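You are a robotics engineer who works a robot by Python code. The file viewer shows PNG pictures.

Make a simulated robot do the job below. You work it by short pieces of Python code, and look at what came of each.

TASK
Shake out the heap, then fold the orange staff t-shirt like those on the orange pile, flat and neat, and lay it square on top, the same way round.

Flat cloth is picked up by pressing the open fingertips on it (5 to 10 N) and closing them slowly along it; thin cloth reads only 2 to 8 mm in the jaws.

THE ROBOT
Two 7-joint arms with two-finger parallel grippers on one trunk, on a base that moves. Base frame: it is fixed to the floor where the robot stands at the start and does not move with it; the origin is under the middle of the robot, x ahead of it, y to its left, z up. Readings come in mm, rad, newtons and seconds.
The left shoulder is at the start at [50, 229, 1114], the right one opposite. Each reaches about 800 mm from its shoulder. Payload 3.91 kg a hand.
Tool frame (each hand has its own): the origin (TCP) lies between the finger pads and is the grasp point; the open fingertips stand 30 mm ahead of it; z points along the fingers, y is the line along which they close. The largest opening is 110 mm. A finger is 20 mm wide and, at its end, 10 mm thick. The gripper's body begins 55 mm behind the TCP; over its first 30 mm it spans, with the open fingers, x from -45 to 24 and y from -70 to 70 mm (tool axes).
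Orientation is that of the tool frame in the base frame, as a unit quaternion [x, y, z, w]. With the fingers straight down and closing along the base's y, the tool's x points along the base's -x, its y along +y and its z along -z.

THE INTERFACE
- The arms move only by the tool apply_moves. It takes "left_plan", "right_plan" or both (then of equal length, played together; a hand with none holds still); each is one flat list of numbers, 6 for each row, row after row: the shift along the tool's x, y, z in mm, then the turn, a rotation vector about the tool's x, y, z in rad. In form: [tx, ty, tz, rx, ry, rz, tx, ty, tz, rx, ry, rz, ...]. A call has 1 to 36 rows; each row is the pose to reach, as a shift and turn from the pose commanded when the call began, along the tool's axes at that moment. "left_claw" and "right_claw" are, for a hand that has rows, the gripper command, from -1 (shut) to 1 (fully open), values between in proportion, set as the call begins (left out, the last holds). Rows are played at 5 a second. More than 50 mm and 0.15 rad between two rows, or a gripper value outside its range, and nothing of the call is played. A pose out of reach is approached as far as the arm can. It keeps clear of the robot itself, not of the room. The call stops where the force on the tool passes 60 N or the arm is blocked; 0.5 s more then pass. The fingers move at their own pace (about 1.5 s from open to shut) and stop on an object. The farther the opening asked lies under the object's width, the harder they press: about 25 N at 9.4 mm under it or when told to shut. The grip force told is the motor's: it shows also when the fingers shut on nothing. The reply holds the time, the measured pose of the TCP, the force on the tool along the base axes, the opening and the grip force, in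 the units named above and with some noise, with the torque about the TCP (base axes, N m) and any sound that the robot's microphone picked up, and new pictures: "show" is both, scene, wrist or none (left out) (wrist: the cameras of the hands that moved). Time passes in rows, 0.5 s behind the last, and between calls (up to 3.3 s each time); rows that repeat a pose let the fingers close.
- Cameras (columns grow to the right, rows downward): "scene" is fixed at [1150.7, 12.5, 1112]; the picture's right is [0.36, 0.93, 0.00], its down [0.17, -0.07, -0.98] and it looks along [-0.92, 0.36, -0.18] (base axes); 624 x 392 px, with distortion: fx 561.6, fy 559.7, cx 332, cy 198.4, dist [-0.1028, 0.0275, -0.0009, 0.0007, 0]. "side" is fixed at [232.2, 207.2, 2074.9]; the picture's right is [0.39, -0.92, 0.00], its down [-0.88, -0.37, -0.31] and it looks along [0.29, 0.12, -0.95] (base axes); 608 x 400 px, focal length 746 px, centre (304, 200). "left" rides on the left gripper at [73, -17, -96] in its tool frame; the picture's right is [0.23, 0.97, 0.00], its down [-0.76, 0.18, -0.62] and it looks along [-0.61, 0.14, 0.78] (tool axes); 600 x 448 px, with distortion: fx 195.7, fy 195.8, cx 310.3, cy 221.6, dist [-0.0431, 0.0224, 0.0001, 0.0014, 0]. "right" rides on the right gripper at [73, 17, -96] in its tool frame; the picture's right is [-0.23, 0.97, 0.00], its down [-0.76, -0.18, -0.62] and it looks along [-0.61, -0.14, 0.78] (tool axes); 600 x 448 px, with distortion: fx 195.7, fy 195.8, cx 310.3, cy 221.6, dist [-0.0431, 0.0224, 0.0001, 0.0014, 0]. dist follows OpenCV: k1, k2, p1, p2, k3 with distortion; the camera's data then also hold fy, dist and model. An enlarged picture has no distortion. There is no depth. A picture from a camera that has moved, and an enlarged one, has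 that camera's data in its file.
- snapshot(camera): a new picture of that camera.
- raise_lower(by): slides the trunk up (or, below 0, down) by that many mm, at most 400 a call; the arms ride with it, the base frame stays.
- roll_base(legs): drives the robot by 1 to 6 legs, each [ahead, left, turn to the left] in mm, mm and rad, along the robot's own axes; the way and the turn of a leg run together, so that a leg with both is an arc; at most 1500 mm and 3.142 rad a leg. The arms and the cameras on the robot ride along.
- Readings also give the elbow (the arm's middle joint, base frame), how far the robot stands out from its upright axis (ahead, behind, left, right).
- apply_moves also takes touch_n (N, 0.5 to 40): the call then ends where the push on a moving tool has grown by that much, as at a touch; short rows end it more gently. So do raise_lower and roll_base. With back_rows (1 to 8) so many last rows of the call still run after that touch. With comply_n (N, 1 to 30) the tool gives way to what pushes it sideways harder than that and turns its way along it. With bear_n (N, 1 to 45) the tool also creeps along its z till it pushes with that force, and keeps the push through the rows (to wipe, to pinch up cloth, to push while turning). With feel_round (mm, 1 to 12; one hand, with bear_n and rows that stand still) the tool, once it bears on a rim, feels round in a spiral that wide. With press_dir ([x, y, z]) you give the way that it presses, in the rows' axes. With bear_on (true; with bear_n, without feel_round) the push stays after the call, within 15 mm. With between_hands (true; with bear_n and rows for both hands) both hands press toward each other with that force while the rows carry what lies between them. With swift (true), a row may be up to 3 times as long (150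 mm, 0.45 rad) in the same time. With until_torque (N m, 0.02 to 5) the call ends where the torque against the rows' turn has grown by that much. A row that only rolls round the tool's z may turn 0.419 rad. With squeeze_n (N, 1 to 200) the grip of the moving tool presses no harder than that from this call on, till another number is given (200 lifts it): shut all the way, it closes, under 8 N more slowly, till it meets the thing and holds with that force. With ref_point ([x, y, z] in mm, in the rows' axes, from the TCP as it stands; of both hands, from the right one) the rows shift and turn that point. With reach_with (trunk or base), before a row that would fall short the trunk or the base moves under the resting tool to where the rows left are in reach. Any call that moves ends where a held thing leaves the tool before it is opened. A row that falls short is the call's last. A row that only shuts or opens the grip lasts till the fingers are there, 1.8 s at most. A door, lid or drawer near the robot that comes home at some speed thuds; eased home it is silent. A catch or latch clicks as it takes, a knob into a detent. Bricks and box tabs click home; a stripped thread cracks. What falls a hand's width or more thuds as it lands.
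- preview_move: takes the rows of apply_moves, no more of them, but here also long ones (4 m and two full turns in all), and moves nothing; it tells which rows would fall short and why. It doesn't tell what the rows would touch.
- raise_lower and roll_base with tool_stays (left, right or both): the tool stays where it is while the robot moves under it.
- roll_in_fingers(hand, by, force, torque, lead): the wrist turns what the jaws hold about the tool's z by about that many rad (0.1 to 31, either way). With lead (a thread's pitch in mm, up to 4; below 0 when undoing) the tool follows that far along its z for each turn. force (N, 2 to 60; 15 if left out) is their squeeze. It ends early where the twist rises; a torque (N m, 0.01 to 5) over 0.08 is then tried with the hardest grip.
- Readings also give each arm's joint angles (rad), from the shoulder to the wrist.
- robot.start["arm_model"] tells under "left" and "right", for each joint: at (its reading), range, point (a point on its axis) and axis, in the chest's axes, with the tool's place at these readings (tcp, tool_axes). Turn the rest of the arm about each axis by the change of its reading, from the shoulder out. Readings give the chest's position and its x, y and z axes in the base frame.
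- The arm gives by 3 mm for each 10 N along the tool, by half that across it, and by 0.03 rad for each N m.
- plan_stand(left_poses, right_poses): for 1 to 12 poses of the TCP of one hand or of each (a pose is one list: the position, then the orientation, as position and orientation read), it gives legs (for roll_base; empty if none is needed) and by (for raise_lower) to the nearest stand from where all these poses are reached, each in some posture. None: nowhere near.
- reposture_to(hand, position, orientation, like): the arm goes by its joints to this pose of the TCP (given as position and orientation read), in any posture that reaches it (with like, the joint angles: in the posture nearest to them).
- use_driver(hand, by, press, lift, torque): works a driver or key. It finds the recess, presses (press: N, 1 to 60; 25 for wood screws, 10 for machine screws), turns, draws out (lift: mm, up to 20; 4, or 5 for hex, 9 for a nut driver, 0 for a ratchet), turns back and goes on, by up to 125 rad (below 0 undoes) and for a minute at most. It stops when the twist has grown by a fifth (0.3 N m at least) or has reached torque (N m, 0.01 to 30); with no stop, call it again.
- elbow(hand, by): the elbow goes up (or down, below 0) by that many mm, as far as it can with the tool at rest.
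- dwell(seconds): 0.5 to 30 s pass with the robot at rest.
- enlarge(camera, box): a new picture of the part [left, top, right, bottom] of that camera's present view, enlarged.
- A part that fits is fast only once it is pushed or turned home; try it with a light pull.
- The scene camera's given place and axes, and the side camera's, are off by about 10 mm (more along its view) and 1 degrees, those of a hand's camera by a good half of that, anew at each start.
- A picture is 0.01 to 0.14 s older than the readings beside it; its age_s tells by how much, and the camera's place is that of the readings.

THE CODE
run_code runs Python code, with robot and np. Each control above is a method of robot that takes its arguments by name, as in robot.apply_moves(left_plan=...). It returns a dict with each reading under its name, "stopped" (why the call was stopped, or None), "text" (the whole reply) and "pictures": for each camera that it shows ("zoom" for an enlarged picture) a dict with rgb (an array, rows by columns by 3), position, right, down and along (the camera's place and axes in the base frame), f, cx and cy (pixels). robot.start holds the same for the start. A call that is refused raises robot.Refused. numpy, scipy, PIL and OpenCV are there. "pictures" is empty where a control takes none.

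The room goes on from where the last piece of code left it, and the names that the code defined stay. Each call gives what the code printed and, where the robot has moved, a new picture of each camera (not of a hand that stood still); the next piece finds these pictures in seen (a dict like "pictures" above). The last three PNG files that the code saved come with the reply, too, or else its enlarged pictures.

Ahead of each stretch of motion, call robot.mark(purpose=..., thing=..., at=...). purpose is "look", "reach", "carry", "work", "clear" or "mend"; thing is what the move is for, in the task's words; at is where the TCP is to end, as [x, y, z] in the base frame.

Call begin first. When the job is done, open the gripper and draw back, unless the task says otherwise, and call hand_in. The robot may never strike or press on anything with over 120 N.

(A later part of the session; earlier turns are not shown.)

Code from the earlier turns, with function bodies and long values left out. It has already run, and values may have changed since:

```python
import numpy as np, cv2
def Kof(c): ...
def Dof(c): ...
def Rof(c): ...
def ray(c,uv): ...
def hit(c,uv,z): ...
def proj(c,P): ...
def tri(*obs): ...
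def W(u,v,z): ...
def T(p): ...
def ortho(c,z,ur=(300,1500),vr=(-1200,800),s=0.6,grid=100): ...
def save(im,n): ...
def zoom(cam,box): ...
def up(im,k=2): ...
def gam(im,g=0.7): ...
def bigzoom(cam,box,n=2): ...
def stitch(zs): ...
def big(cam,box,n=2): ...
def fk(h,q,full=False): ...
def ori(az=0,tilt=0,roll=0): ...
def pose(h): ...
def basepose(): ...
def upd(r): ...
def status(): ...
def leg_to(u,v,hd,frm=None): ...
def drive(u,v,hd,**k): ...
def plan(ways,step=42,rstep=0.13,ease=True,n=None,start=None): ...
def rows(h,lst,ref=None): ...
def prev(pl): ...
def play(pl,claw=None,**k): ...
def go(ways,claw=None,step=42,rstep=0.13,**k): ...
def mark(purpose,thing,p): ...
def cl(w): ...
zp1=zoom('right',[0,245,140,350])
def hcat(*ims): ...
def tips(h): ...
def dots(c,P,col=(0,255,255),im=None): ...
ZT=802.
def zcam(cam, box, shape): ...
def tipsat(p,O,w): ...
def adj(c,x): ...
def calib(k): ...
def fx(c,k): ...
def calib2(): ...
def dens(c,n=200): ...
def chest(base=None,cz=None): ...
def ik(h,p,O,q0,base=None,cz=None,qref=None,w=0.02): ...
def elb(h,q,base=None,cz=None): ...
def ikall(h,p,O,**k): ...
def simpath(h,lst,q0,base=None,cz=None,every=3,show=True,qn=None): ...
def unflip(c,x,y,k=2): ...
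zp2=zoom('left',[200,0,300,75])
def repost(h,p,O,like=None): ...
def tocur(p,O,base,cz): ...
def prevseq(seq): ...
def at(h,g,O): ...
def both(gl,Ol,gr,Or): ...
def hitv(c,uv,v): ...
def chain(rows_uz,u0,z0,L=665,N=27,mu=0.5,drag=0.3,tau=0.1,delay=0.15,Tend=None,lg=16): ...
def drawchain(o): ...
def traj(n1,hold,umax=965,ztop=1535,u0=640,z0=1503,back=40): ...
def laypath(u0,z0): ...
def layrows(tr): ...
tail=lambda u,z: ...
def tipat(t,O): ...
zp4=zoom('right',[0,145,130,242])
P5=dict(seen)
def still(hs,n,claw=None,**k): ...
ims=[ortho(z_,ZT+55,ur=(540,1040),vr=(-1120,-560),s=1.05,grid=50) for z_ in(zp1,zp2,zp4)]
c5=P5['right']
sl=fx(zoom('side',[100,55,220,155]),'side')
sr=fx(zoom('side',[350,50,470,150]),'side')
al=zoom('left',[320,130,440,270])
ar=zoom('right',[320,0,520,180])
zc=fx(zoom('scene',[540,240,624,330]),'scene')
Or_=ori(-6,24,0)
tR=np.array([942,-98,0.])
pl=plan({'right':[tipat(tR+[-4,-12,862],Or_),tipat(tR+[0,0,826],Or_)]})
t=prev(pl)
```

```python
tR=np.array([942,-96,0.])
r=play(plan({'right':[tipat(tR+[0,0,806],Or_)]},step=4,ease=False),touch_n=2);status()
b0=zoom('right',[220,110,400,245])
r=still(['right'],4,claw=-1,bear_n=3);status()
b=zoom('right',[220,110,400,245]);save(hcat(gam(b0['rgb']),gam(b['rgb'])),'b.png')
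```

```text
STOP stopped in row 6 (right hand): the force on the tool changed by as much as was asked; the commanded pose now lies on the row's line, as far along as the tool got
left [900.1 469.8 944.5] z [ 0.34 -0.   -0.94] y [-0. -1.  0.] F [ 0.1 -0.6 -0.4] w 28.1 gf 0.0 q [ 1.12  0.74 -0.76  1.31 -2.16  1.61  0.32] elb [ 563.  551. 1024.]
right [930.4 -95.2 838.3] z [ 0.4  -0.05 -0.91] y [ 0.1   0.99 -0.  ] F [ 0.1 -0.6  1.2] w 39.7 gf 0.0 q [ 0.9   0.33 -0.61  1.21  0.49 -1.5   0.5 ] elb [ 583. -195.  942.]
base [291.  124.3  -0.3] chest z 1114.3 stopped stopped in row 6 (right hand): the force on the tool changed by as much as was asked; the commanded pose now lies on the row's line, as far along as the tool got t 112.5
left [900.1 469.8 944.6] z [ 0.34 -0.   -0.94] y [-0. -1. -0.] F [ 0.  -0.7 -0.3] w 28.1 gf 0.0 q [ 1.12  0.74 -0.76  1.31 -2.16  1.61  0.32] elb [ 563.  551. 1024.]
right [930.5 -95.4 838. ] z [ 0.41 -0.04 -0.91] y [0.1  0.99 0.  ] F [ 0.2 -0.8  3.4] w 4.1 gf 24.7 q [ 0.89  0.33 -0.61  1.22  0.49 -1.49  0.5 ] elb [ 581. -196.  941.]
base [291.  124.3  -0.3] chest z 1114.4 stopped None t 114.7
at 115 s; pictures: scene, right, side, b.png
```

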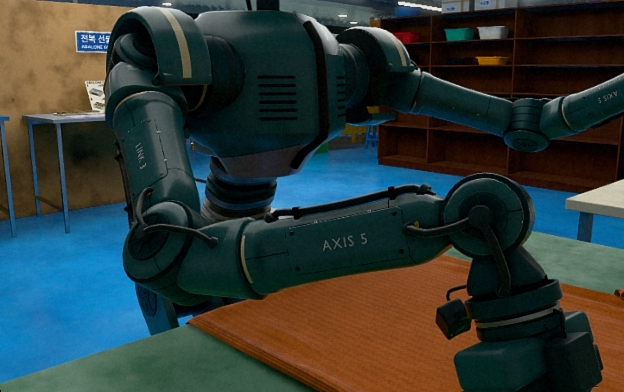

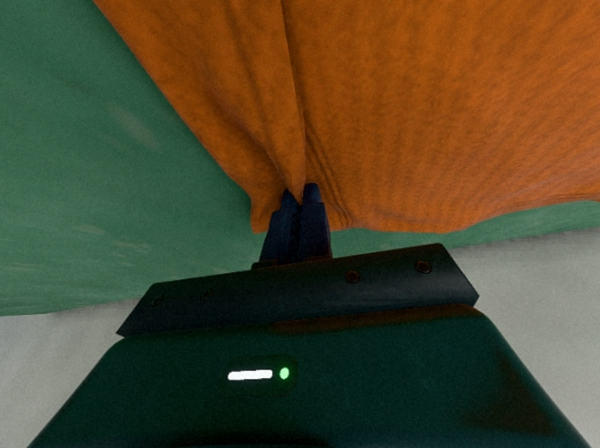

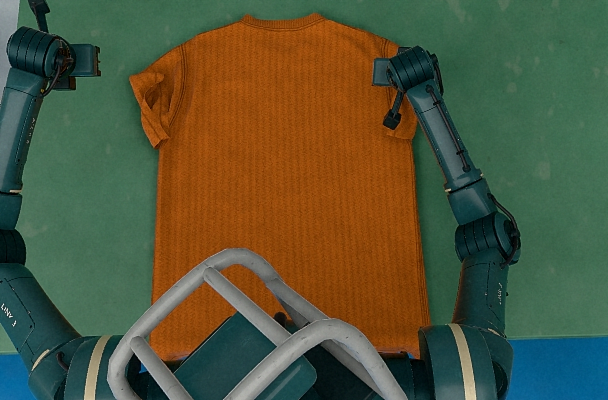

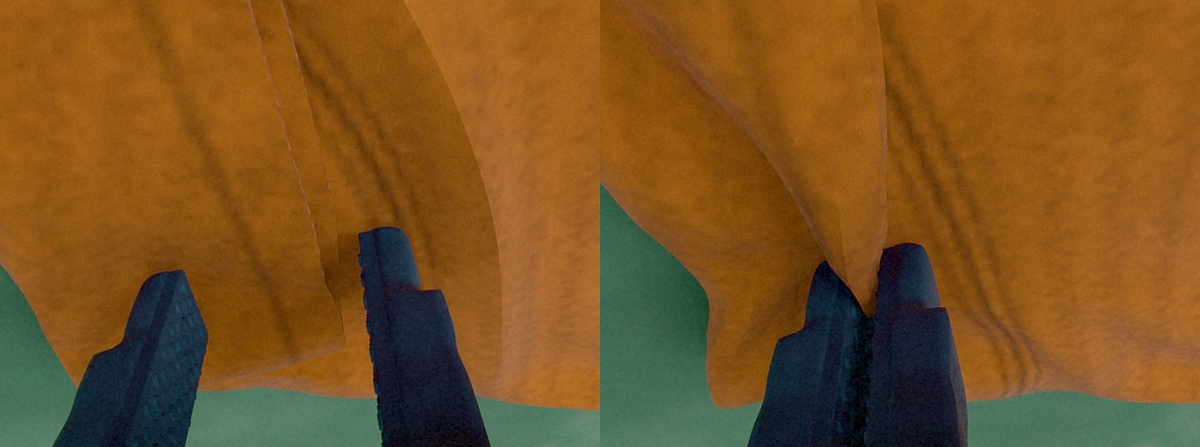

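```python
mark('work','fold the right side and sleeve of the t-shirt in',(890,185,850))
pl=plan({'right':[tipat((940,-80,850),ori(-2,24,0)),tipat((928,-20,885),ori(10,24,0)),tipat((915,50,890),ori(20,24,0))]},step=30);t=prev(pl);print(t)
if 'every row' in t:
    r=play(pl);status()
    zs=fx(zoom('side',[220,0,470,200]),'side');save(up(gam(zs['rgb'])),'a.png')
```

```text
every row is in reach
left [900.3 469.6 944.5] z [ 0.34 -0.   -0.94] y [-0. -1.  0.] F [-0.2 -0.6 -0.6] w 28.1 gf 0.1 q [ 1.12  0.74 -0.76  1.31 -2.16  1.61  0.32] elb [ 563.  551. 1024.]
right [904.2  46.1 915.4] z [ 0.38  0.14 -0.91] y [-0.34  0.94  0.  ] F [-0.  -0.5 -0.4] w 4.1 gf 25.6 q [ 1.02  0.16 -0.68  1.31  0.61 -1.65  0.3 ] elb [ 610. -142.  966.]
base [291.  124.3  -0.3] chest z 1114.4 stopped None t 116.7
at 118 s; pictures: scene, right, side, a.png
```

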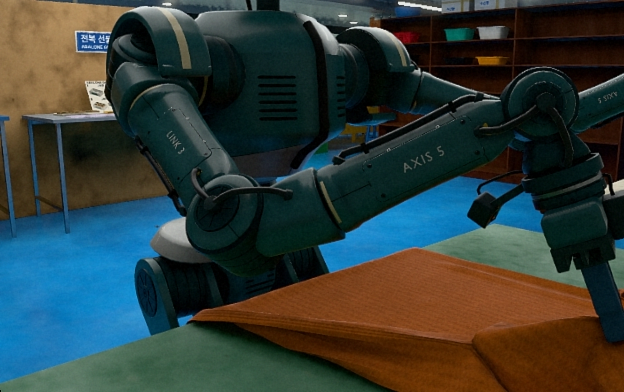

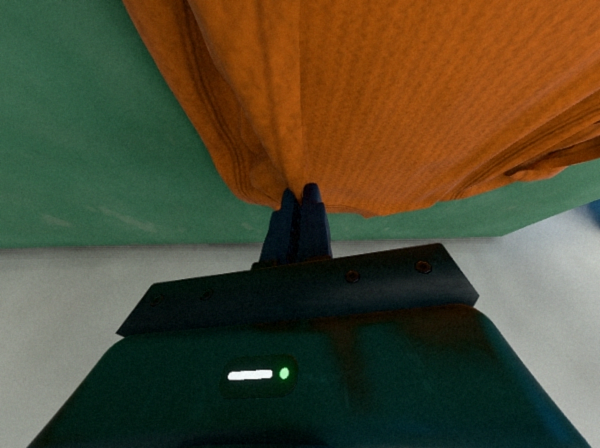

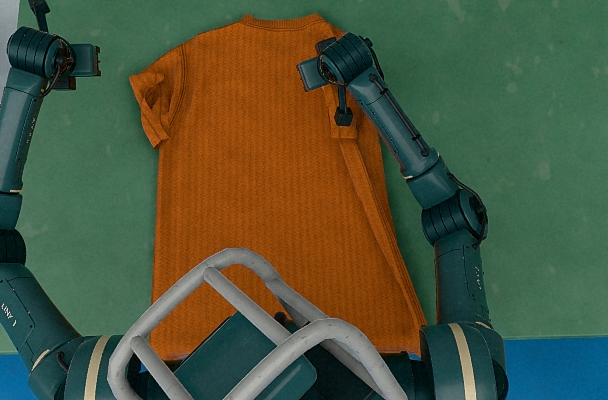

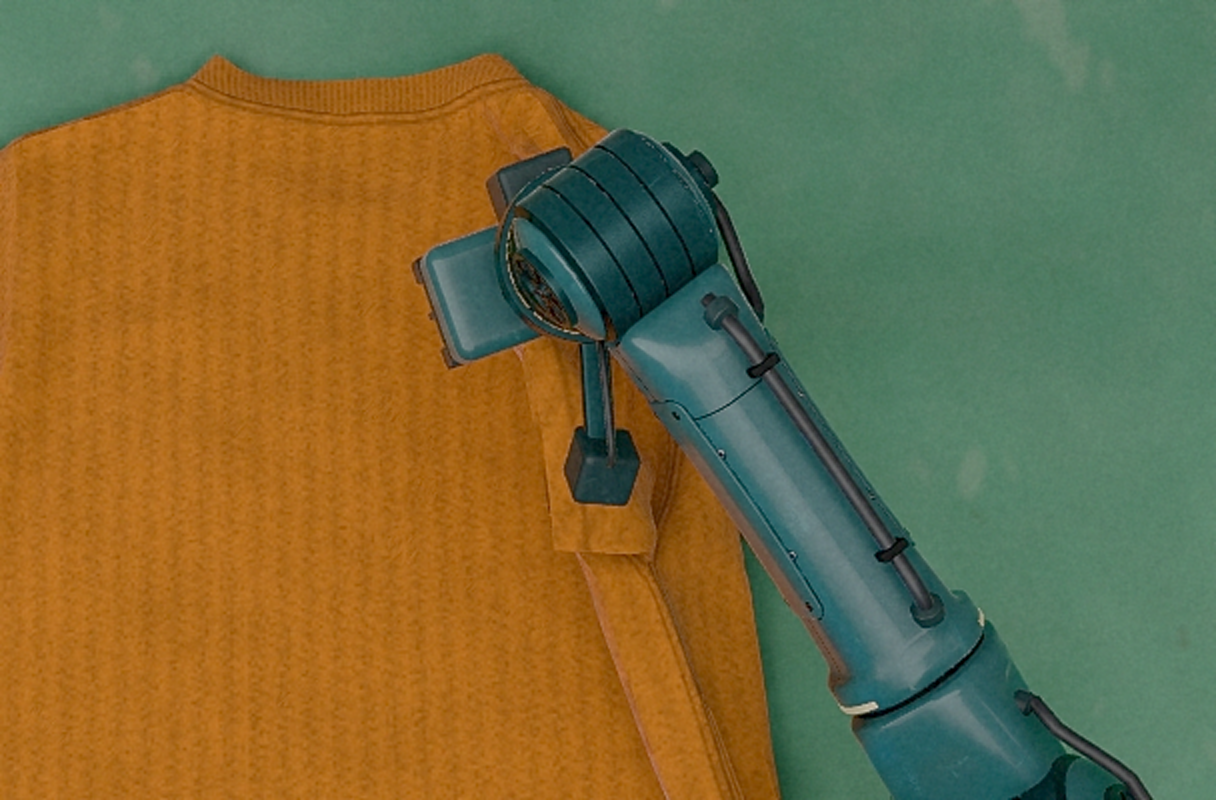

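```python
a=zoom('left',[440,70,600,330]);b=zoom('right',[150,0,450,230]);c_=zoom('scene',[400,250,624,392])
save(up(gam(a['rgb']),1.8),'a.png');save(up(gam(b['rgb'])),'b.png');save(up(gam(c_['rgb'],0.6)),'c.png')
```

```text
at 122 s; pictures: a.png, b.png, c.png
```

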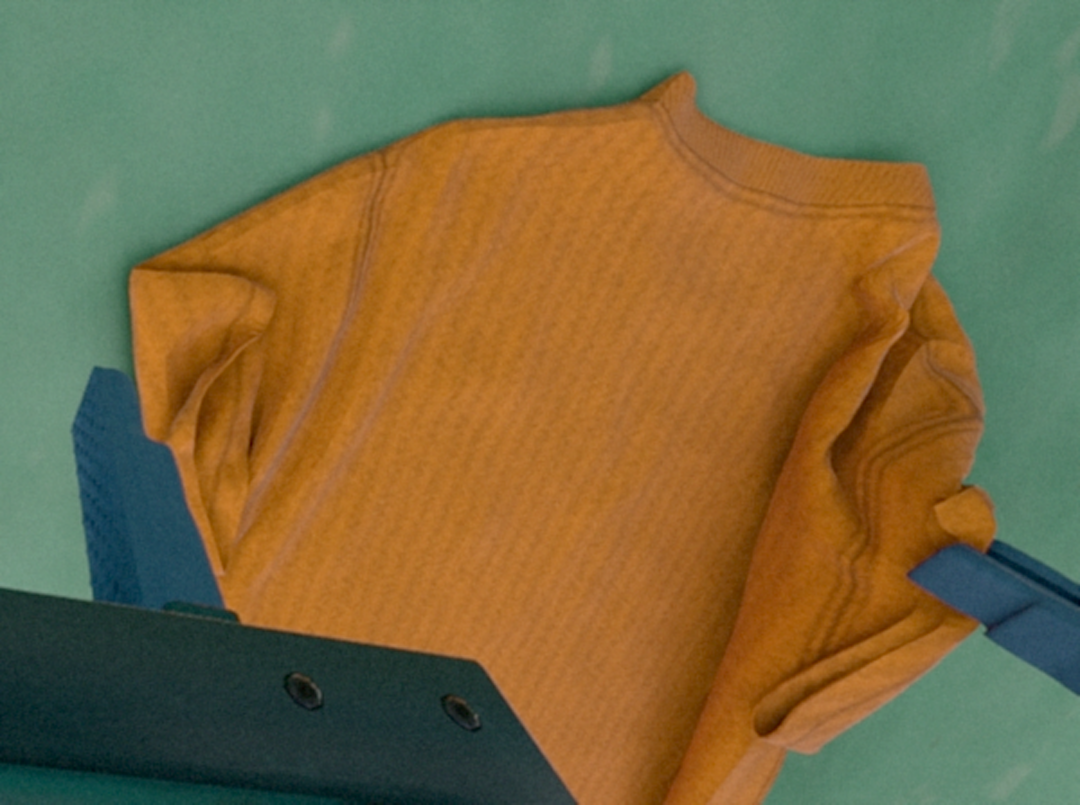

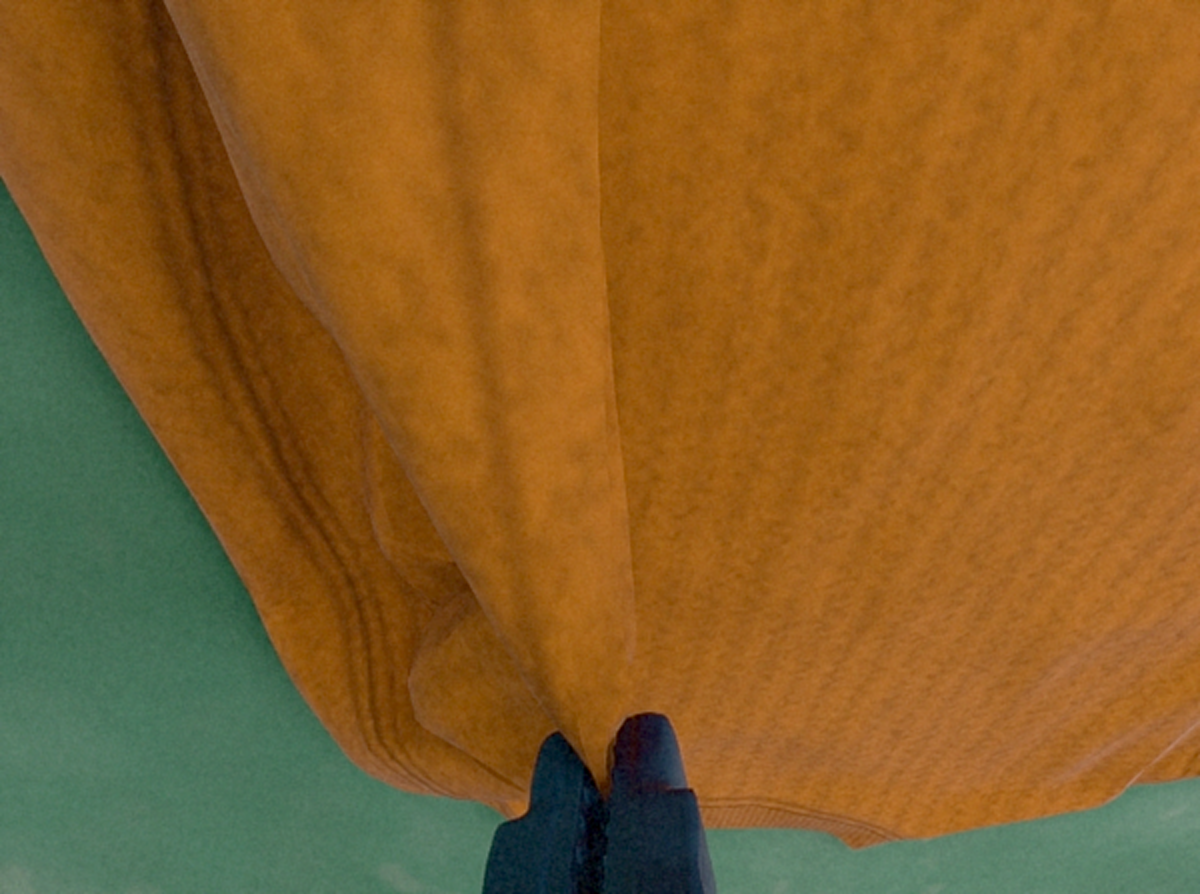

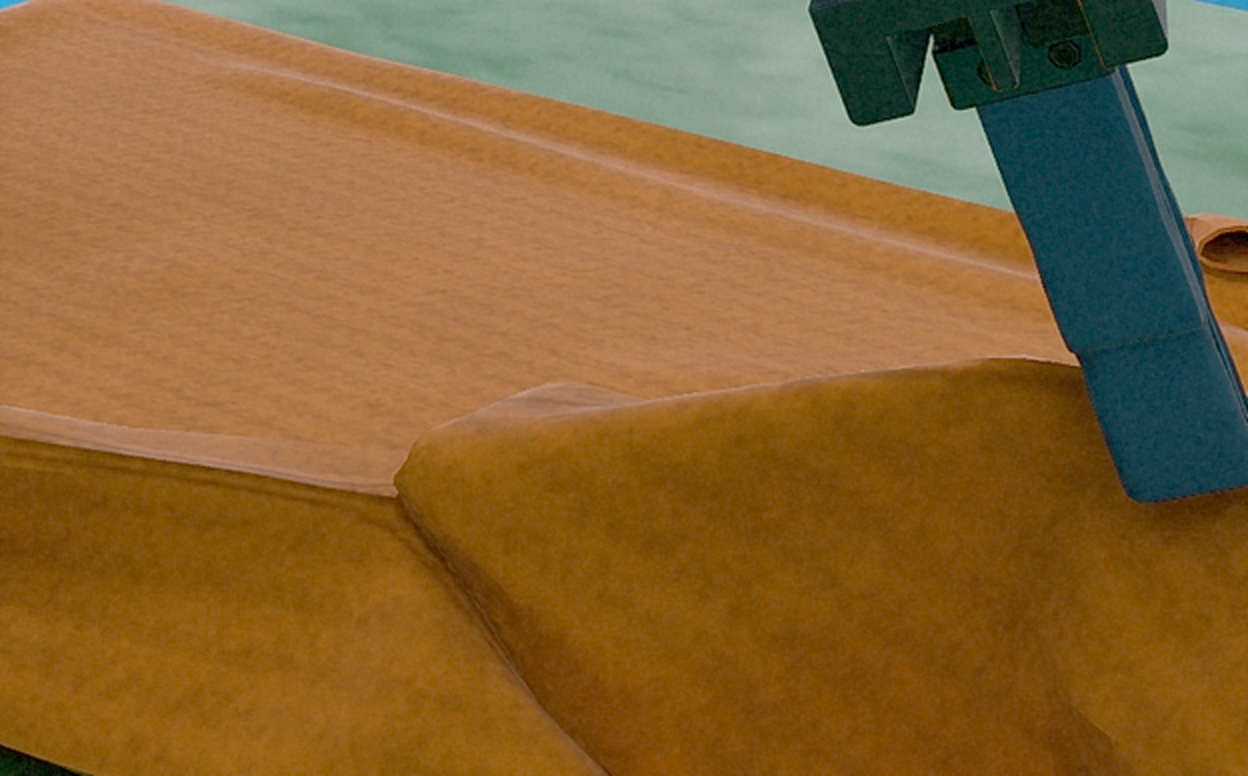

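```python
pl=plan({'right':[tipat((908,25,945),ori(20,24,0)),tipat((902,12,992),ori(20,24,0))]},step=28);t=prev(pl);print(t)
if 'every row' in t:
    r=play(pl);status()
    zs=fx(zoom('side',[220,0,470,200]),'side');save(up(gam(zs['rgb'])),'a.png')
    a=zoom('left',[440,70,600,330]);save(up(gam(a['rgb']),1.8),'b.png')
```

```text
every row is in reach
left [900.3 469.8 944.4] z [ 0.34 -0.   -0.94] y [-0. -1.  0.] F [-0.1 -0.6 -0.5] w 28.1 gf 0.1 q [ 1.12  0.74 -0.76  1.31 -2.16  1.61  0.32] elb [ 563.  551. 1024.]
right [ 890.7    8.1 1019.1] z [ 0.38  0.14 -0.91] y [-0.34  0.94  0.  ] F [-0.  -0.3 -0.7] w 4.1 gf 24.9 q [ 1.16  0.22 -0.58  1.4   0.71 -1.87  0.28] elb [ 627. -160. 1009.]
base [291.  124.3  -0.3] chest z 1114.4 stopped None t 124.4
at 125 s; pictures: scene, right, side, a.png, b.png
```

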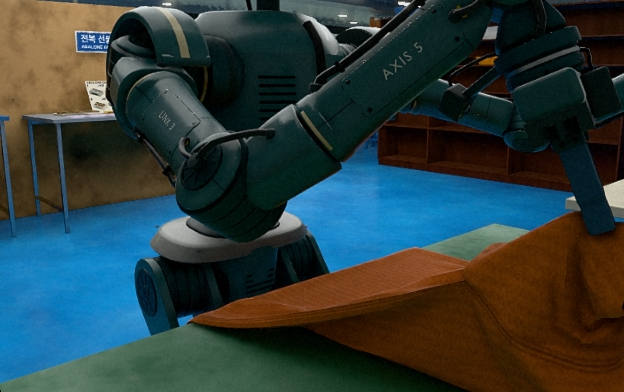

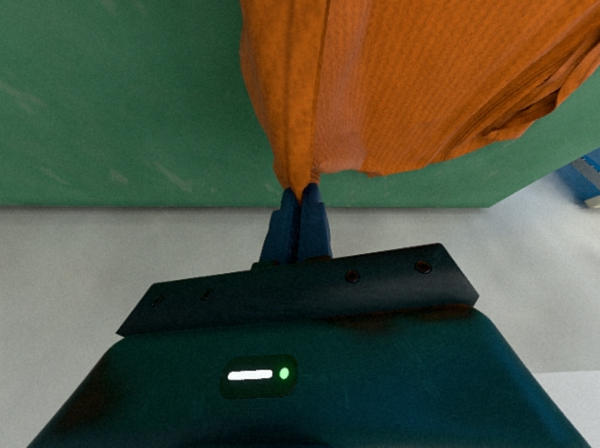

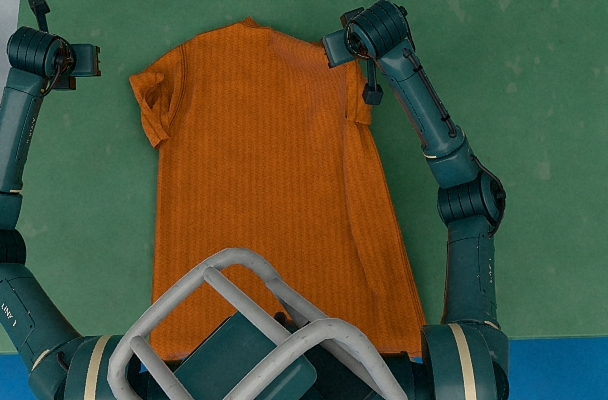

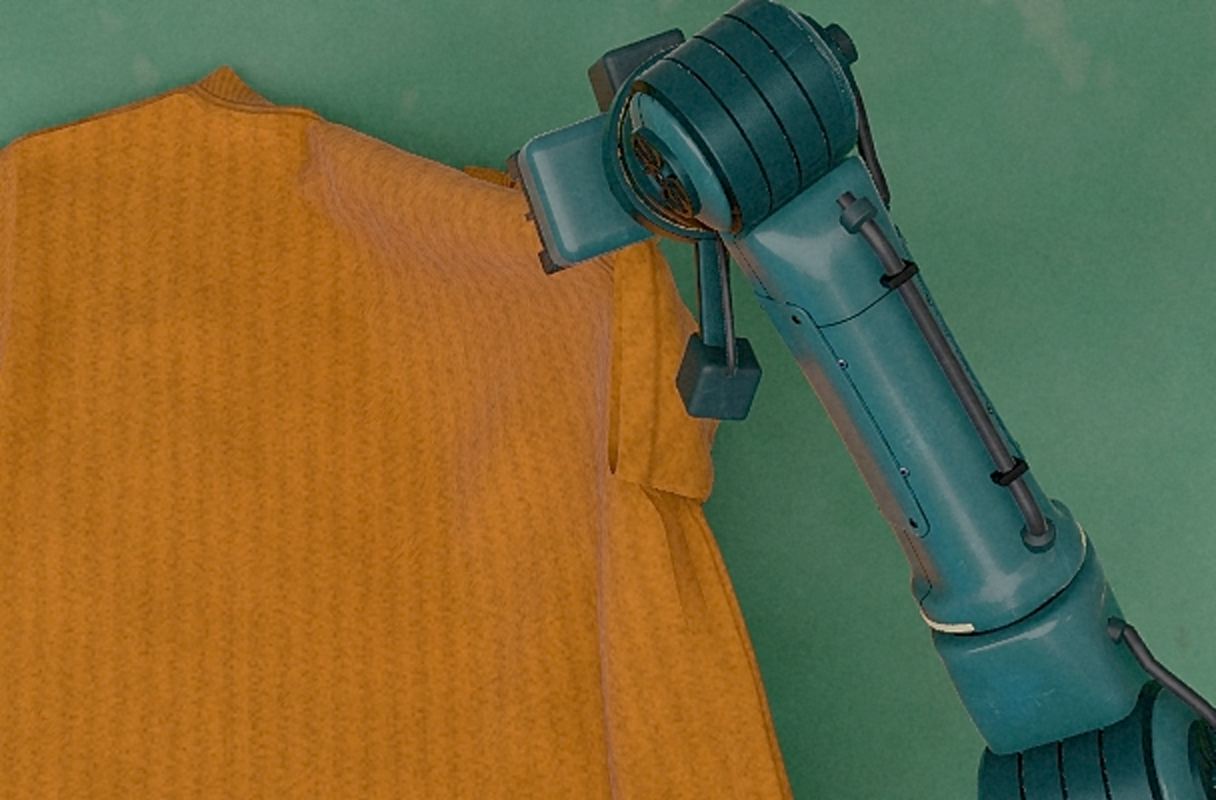

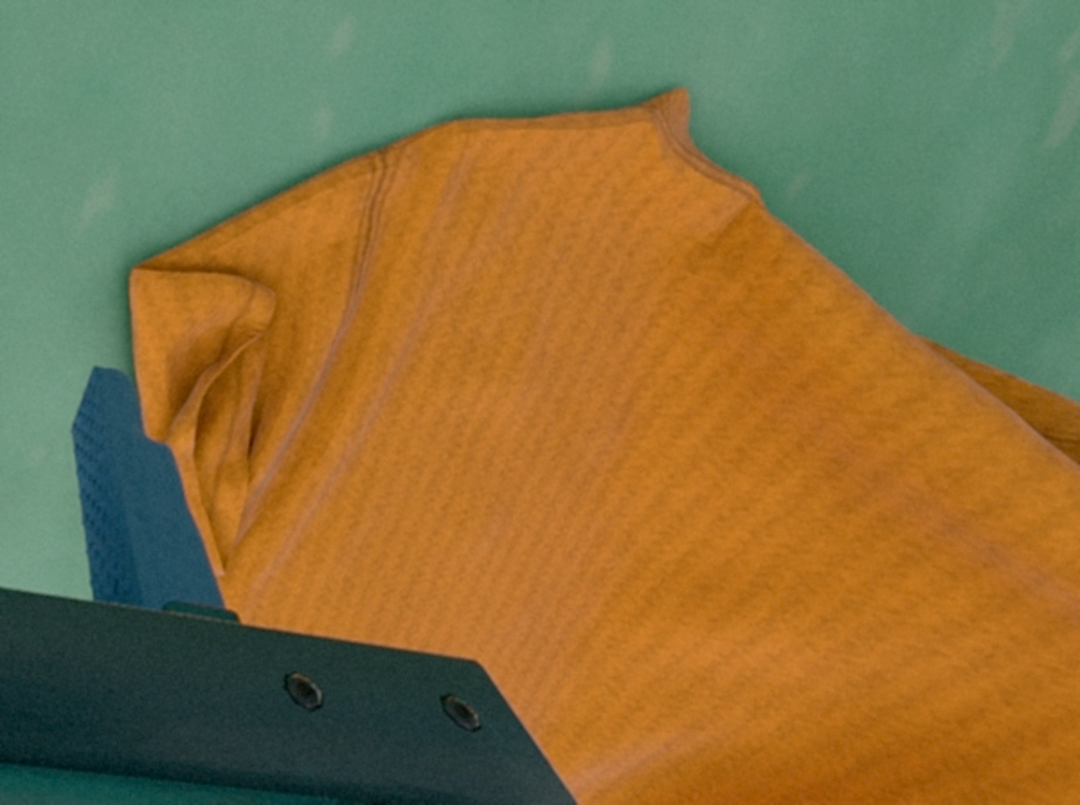

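```python
mark('mend','the right side of the t-shirt',(930,-96,840))
pl=plan({'right':[tipat((885,-28,935),ori(10,24,0)),tipat((893,-66,888),ori(0,24,0))]},step=25);t=prev(pl);print(t)
if 'every row' in t:
    r=play(pl);status()
    zs=fx(zoom('side',[220,0,470,200]),'side');save(up(gam(zs['rgb'])),'a.png')
    a=zoom('left',[440,70,600,330]);b=zoom('right',[120,0,480,250]);save(hcat(gam(a['rgb']),gam(b['rgb'])),'b.png')
    c_=zoom('scene',[400,250,624,392]);save(gam(c_['rgb'],0.6),'c.png')
```

```text
every row is in reach
left [900.3 469.8 944.5] z [ 0.34 -0.   -0.94] y [-0. -1.  0.] F [-0.1 -0.6 -0.6] w 28.1 gf 0.0 q [ 1.12  0.74 -0.76  1.31 -2.16  1.61  0.32] elb [ 563.  551. 1024.]
right [880.4 -65.8 916.4] z [ 0.4   0.   -0.91] y [-0.  1.  0.] F [ 0.2 -0.1 -0.3] w 4.1 gf 25.0 q [ 0.9   0.37 -0.57  1.54  0.57 -1.76  0.52] elb [ 580. -207.  946.]
base [291.  124.3  -0.3] chest z 1114.2 stopped None t 127.9
at 128 s; pictures: scene, right, side, a.png, b.png, c.png
```

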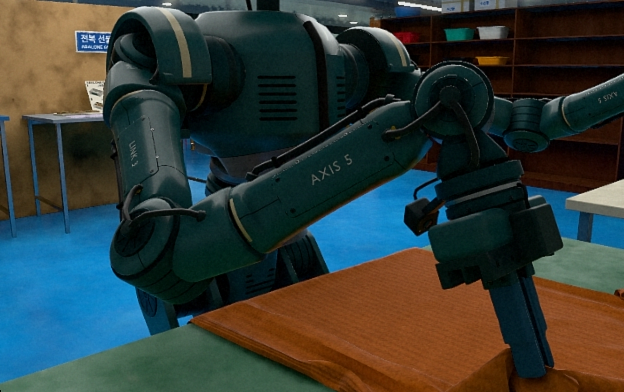

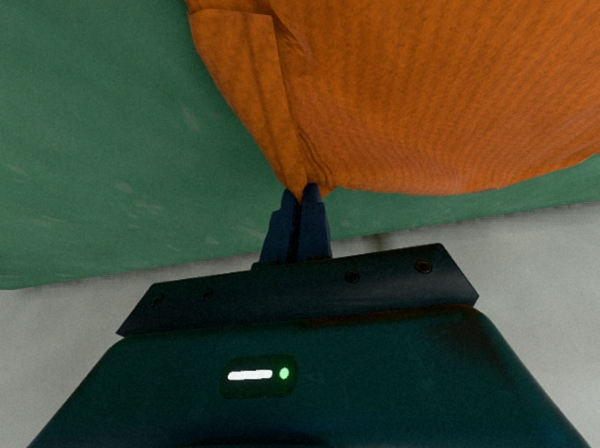

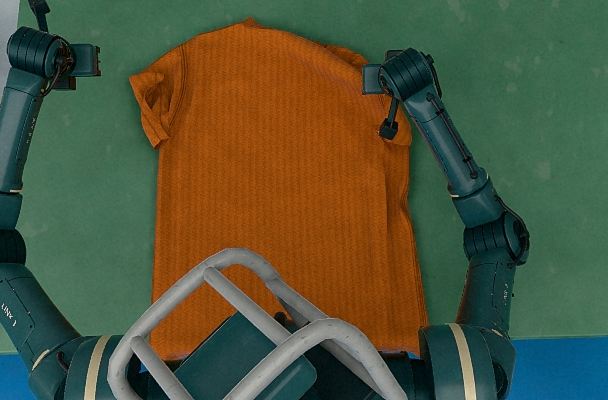

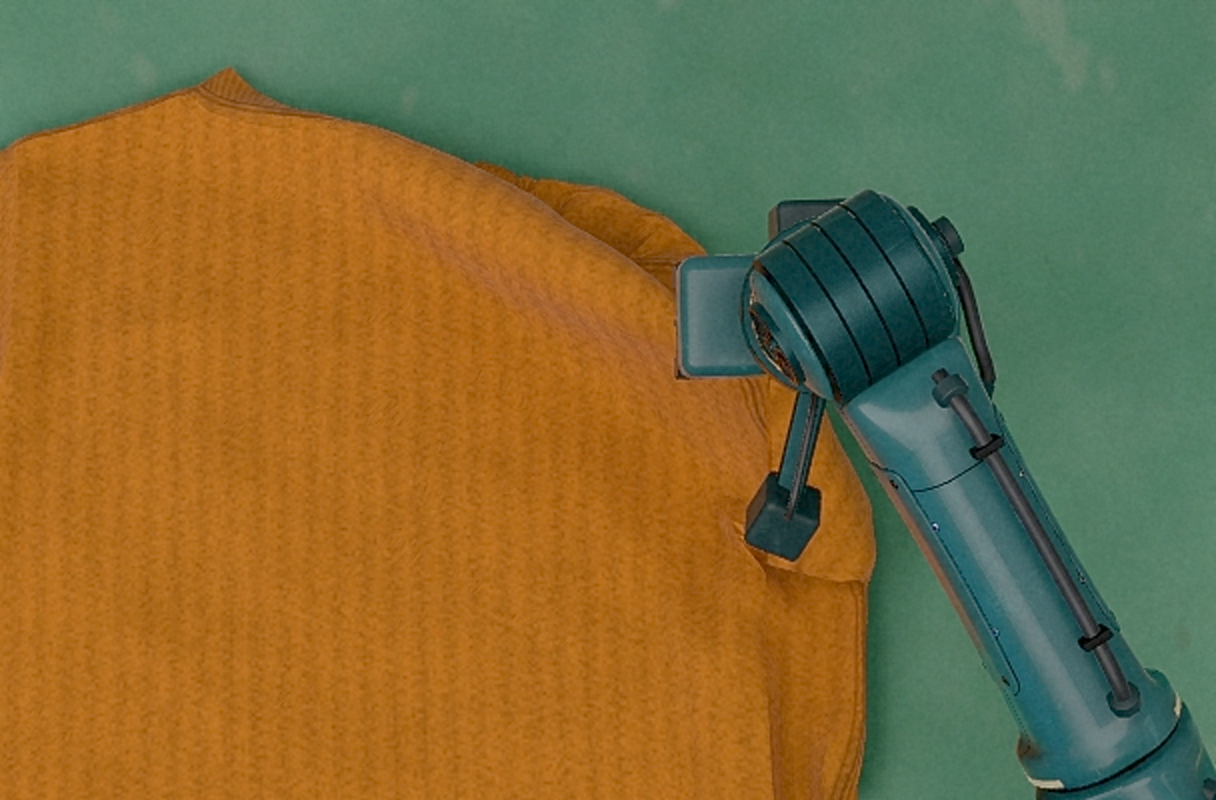

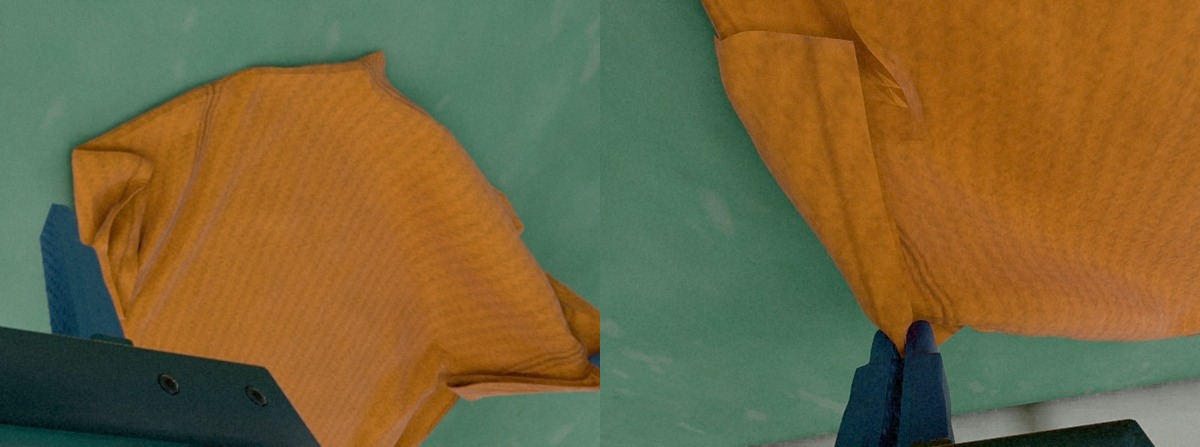

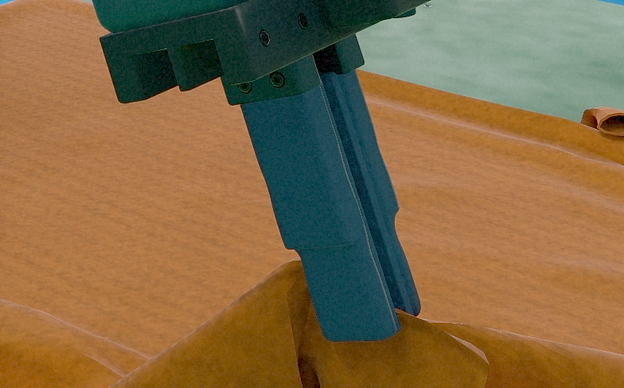

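```python
r=go({'right':[tipat((893,-84,850),ori(-4,24,0)),tipat((895,-92,820),ori(-6,24,0))]},step=20)
r=still(['right'],3,claw=cl(36))
r=go({'right':[tipat((893,-94,860),ori(-6,24,0)),((900,-230,935),ori(0,24,0))]});status()
zs=fx(big('side',[200,0,470,200]),'side');save(gam(zs['rgb']),'a.png')
save(ortho(zs,ZT+6,ur=(720,1120),vr=(-220,260),s=2.4,grid=50),'b.png')
b=zoom('right',[320,0,600,210]);save(up(gam(b['rgb'])),'c.png')
```

```text
left [900.3 469.8 944.4] z [ 0.34 -0.   -0.94] y [-0. -1.  0.] F [ 0.1 -0.6 -0.5] w 28.1 gf 0.1 q [ 1.12  0.74 -0.76  1.31 -2.16  1.61  0.32] elb [ 563.  551. 1024.]
right [ 900.3 -229.6  934.6] z [ 0.4   0.   -0.92] y [0. 1. 0.] F [ 0.  -0.2 -0.2] w 35.9 gf 0.0 q [ 0.93  0.61 -0.4   1.36  0.71 -1.67  0.2 ] elb [ 558. -275.  974.]
base [291.  124.3  -0.3] chest z 1114.2 stopped None t 132.2
at 132 s; pictures: scene, right, side, a.png, b.png, c.png
```

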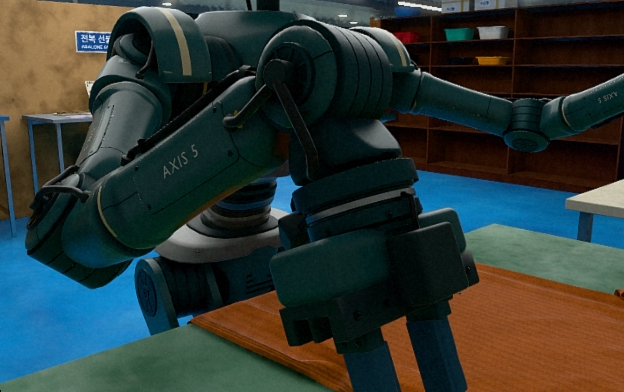

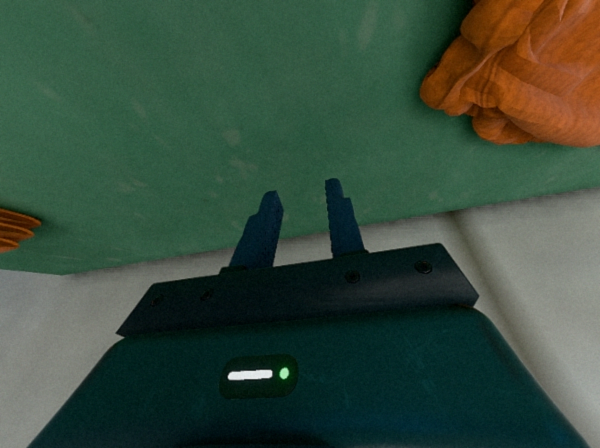

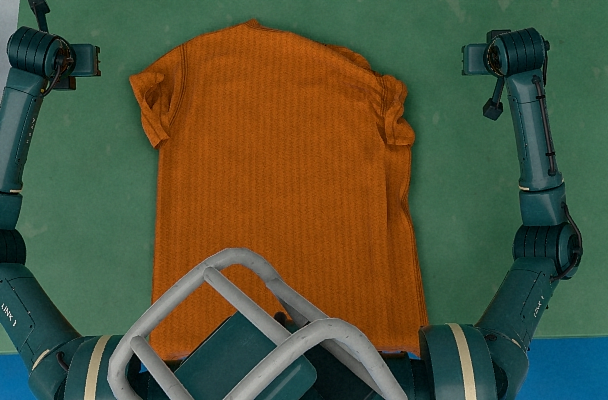

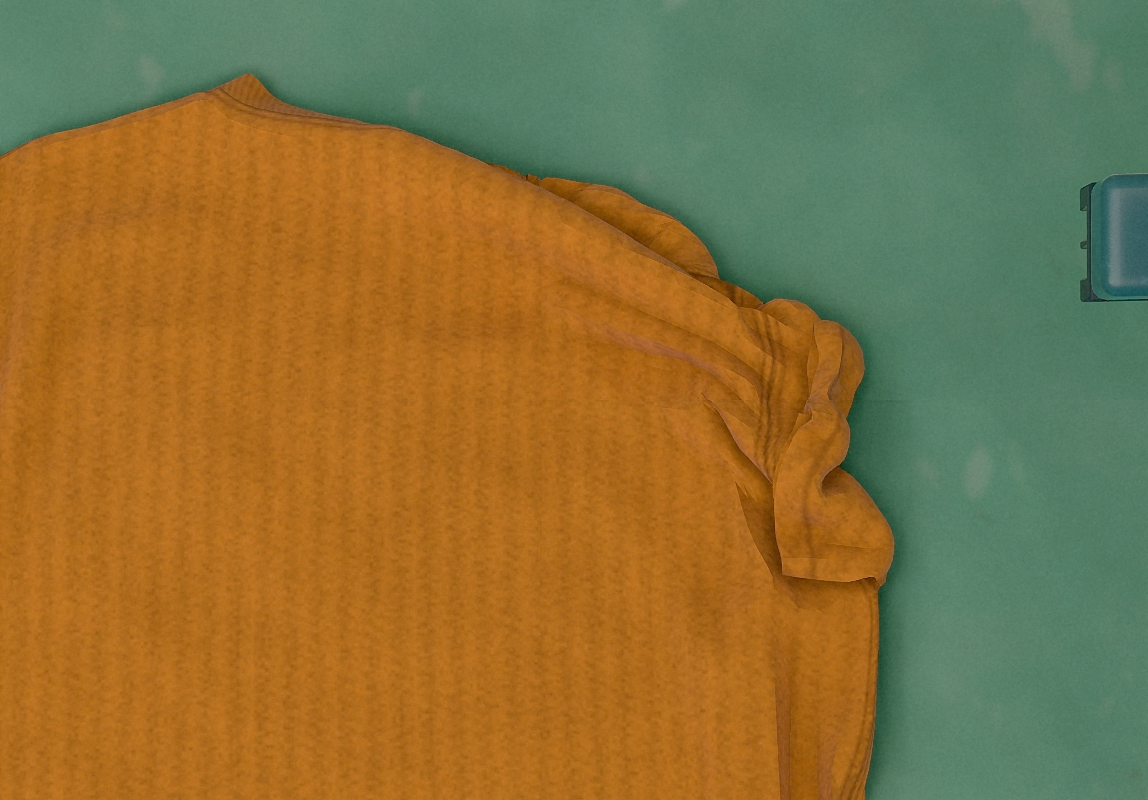

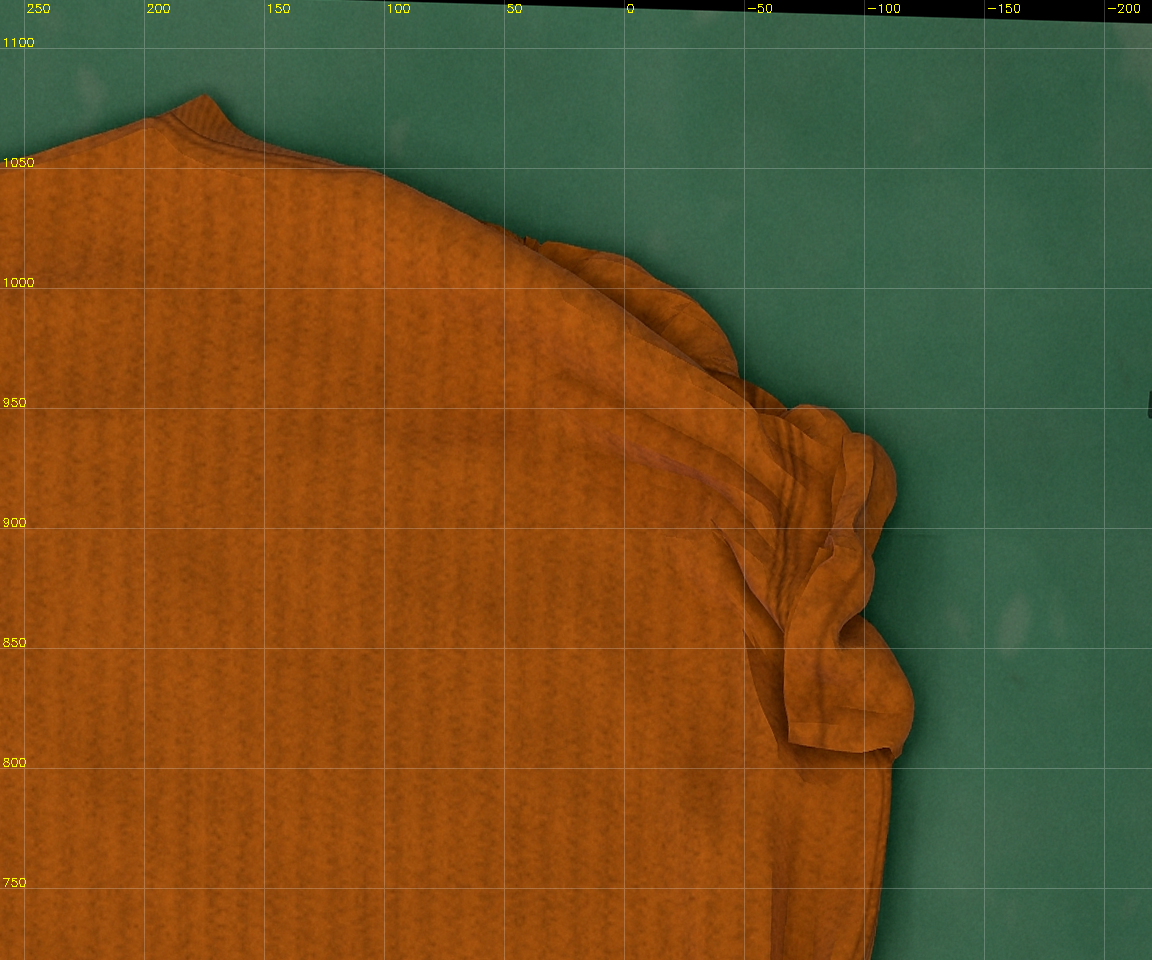

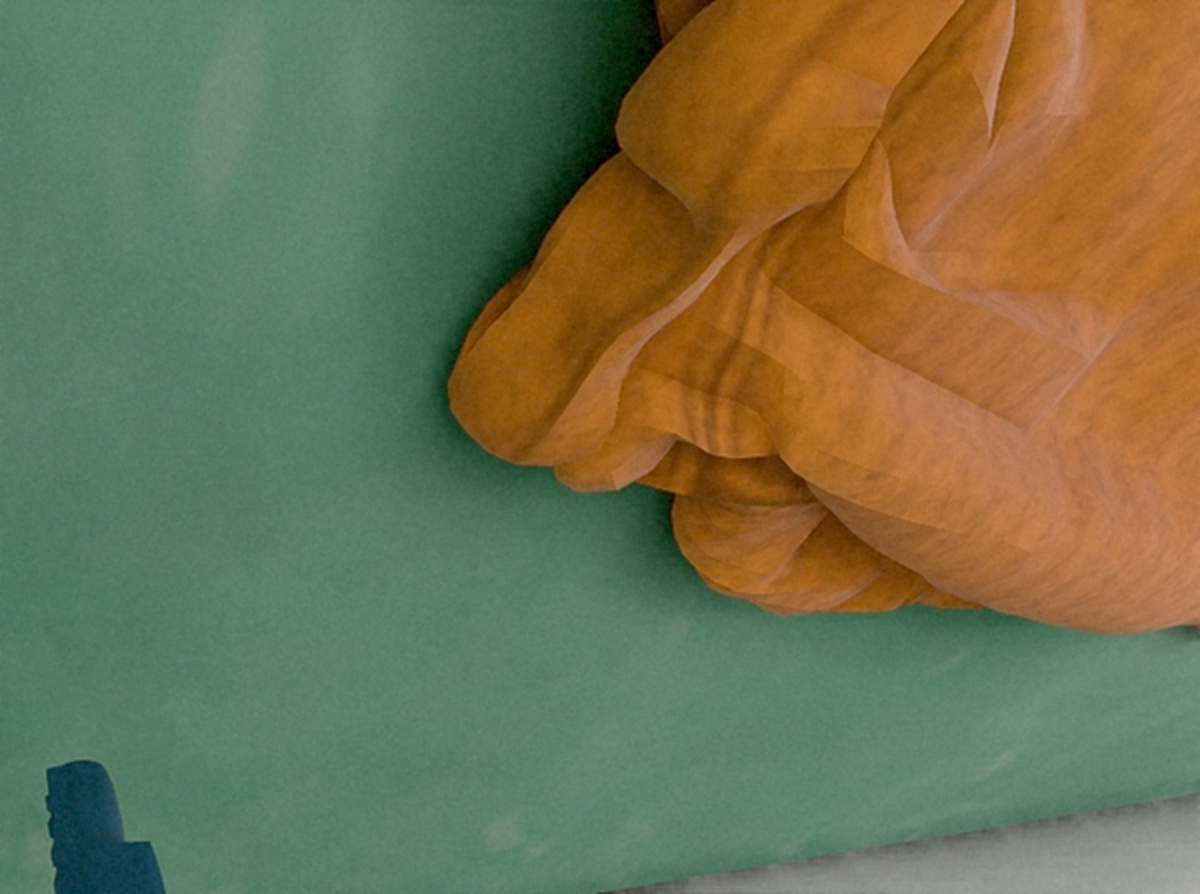

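```python
O1=ori(-18,36,0);t1=np.array([1005,-10,0.])
mark('mend','the right shoulder of the t-shirt',tipat(t1+[0,0,812],O1)[0])
pl=plan({'right':[tipat(t1+[-12,-25,885],O1),tipat(t1+[0,0,835],O1)]});t=prev(pl);print(t)
print(prev({'right':[tipat((1060,-22,830),ori(0,43,0))]}))
if 'every row' in t:
    r=play(pl,claw={'right':cl(28)});status()
    b=zoom('right',[200,90,420,255]);save(up(gam(b['rgb'])),'b.png')
    a=zoom('left',[500,100,600,260]);save(gam(a['rgb']),'a.png')
```

```text
every row is in reach
every row is in reach
left [900.3 469.8 944.4] z [ 0.34 -0.   -0.94] y [-0. -1.  0.] F [-0.  -0.5 -0.4] w 28.1 gf 0.2 q [ 1.12  0.74 -0.76  1.31 -2.16  1.61  0.32] elb [ 563.  551. 1024.]
right [987.9  -6.3 858. ] z [ 0.56 -0.19 -0.81] y [ 0.31  0.95 -0.01] F [ 0.  -0.2 -0.2] w 28.1 gf 0.0 q [ 1.04  0.05 -0.71  0.9   0.17 -1.33  0.83] elb [ 615. -107.  971.]
base [291.  124.3  -0.3] chest z 1114.7 stopped None t 134.8
at 135 s; pictures: scene, right, side, b.png, a.png
```

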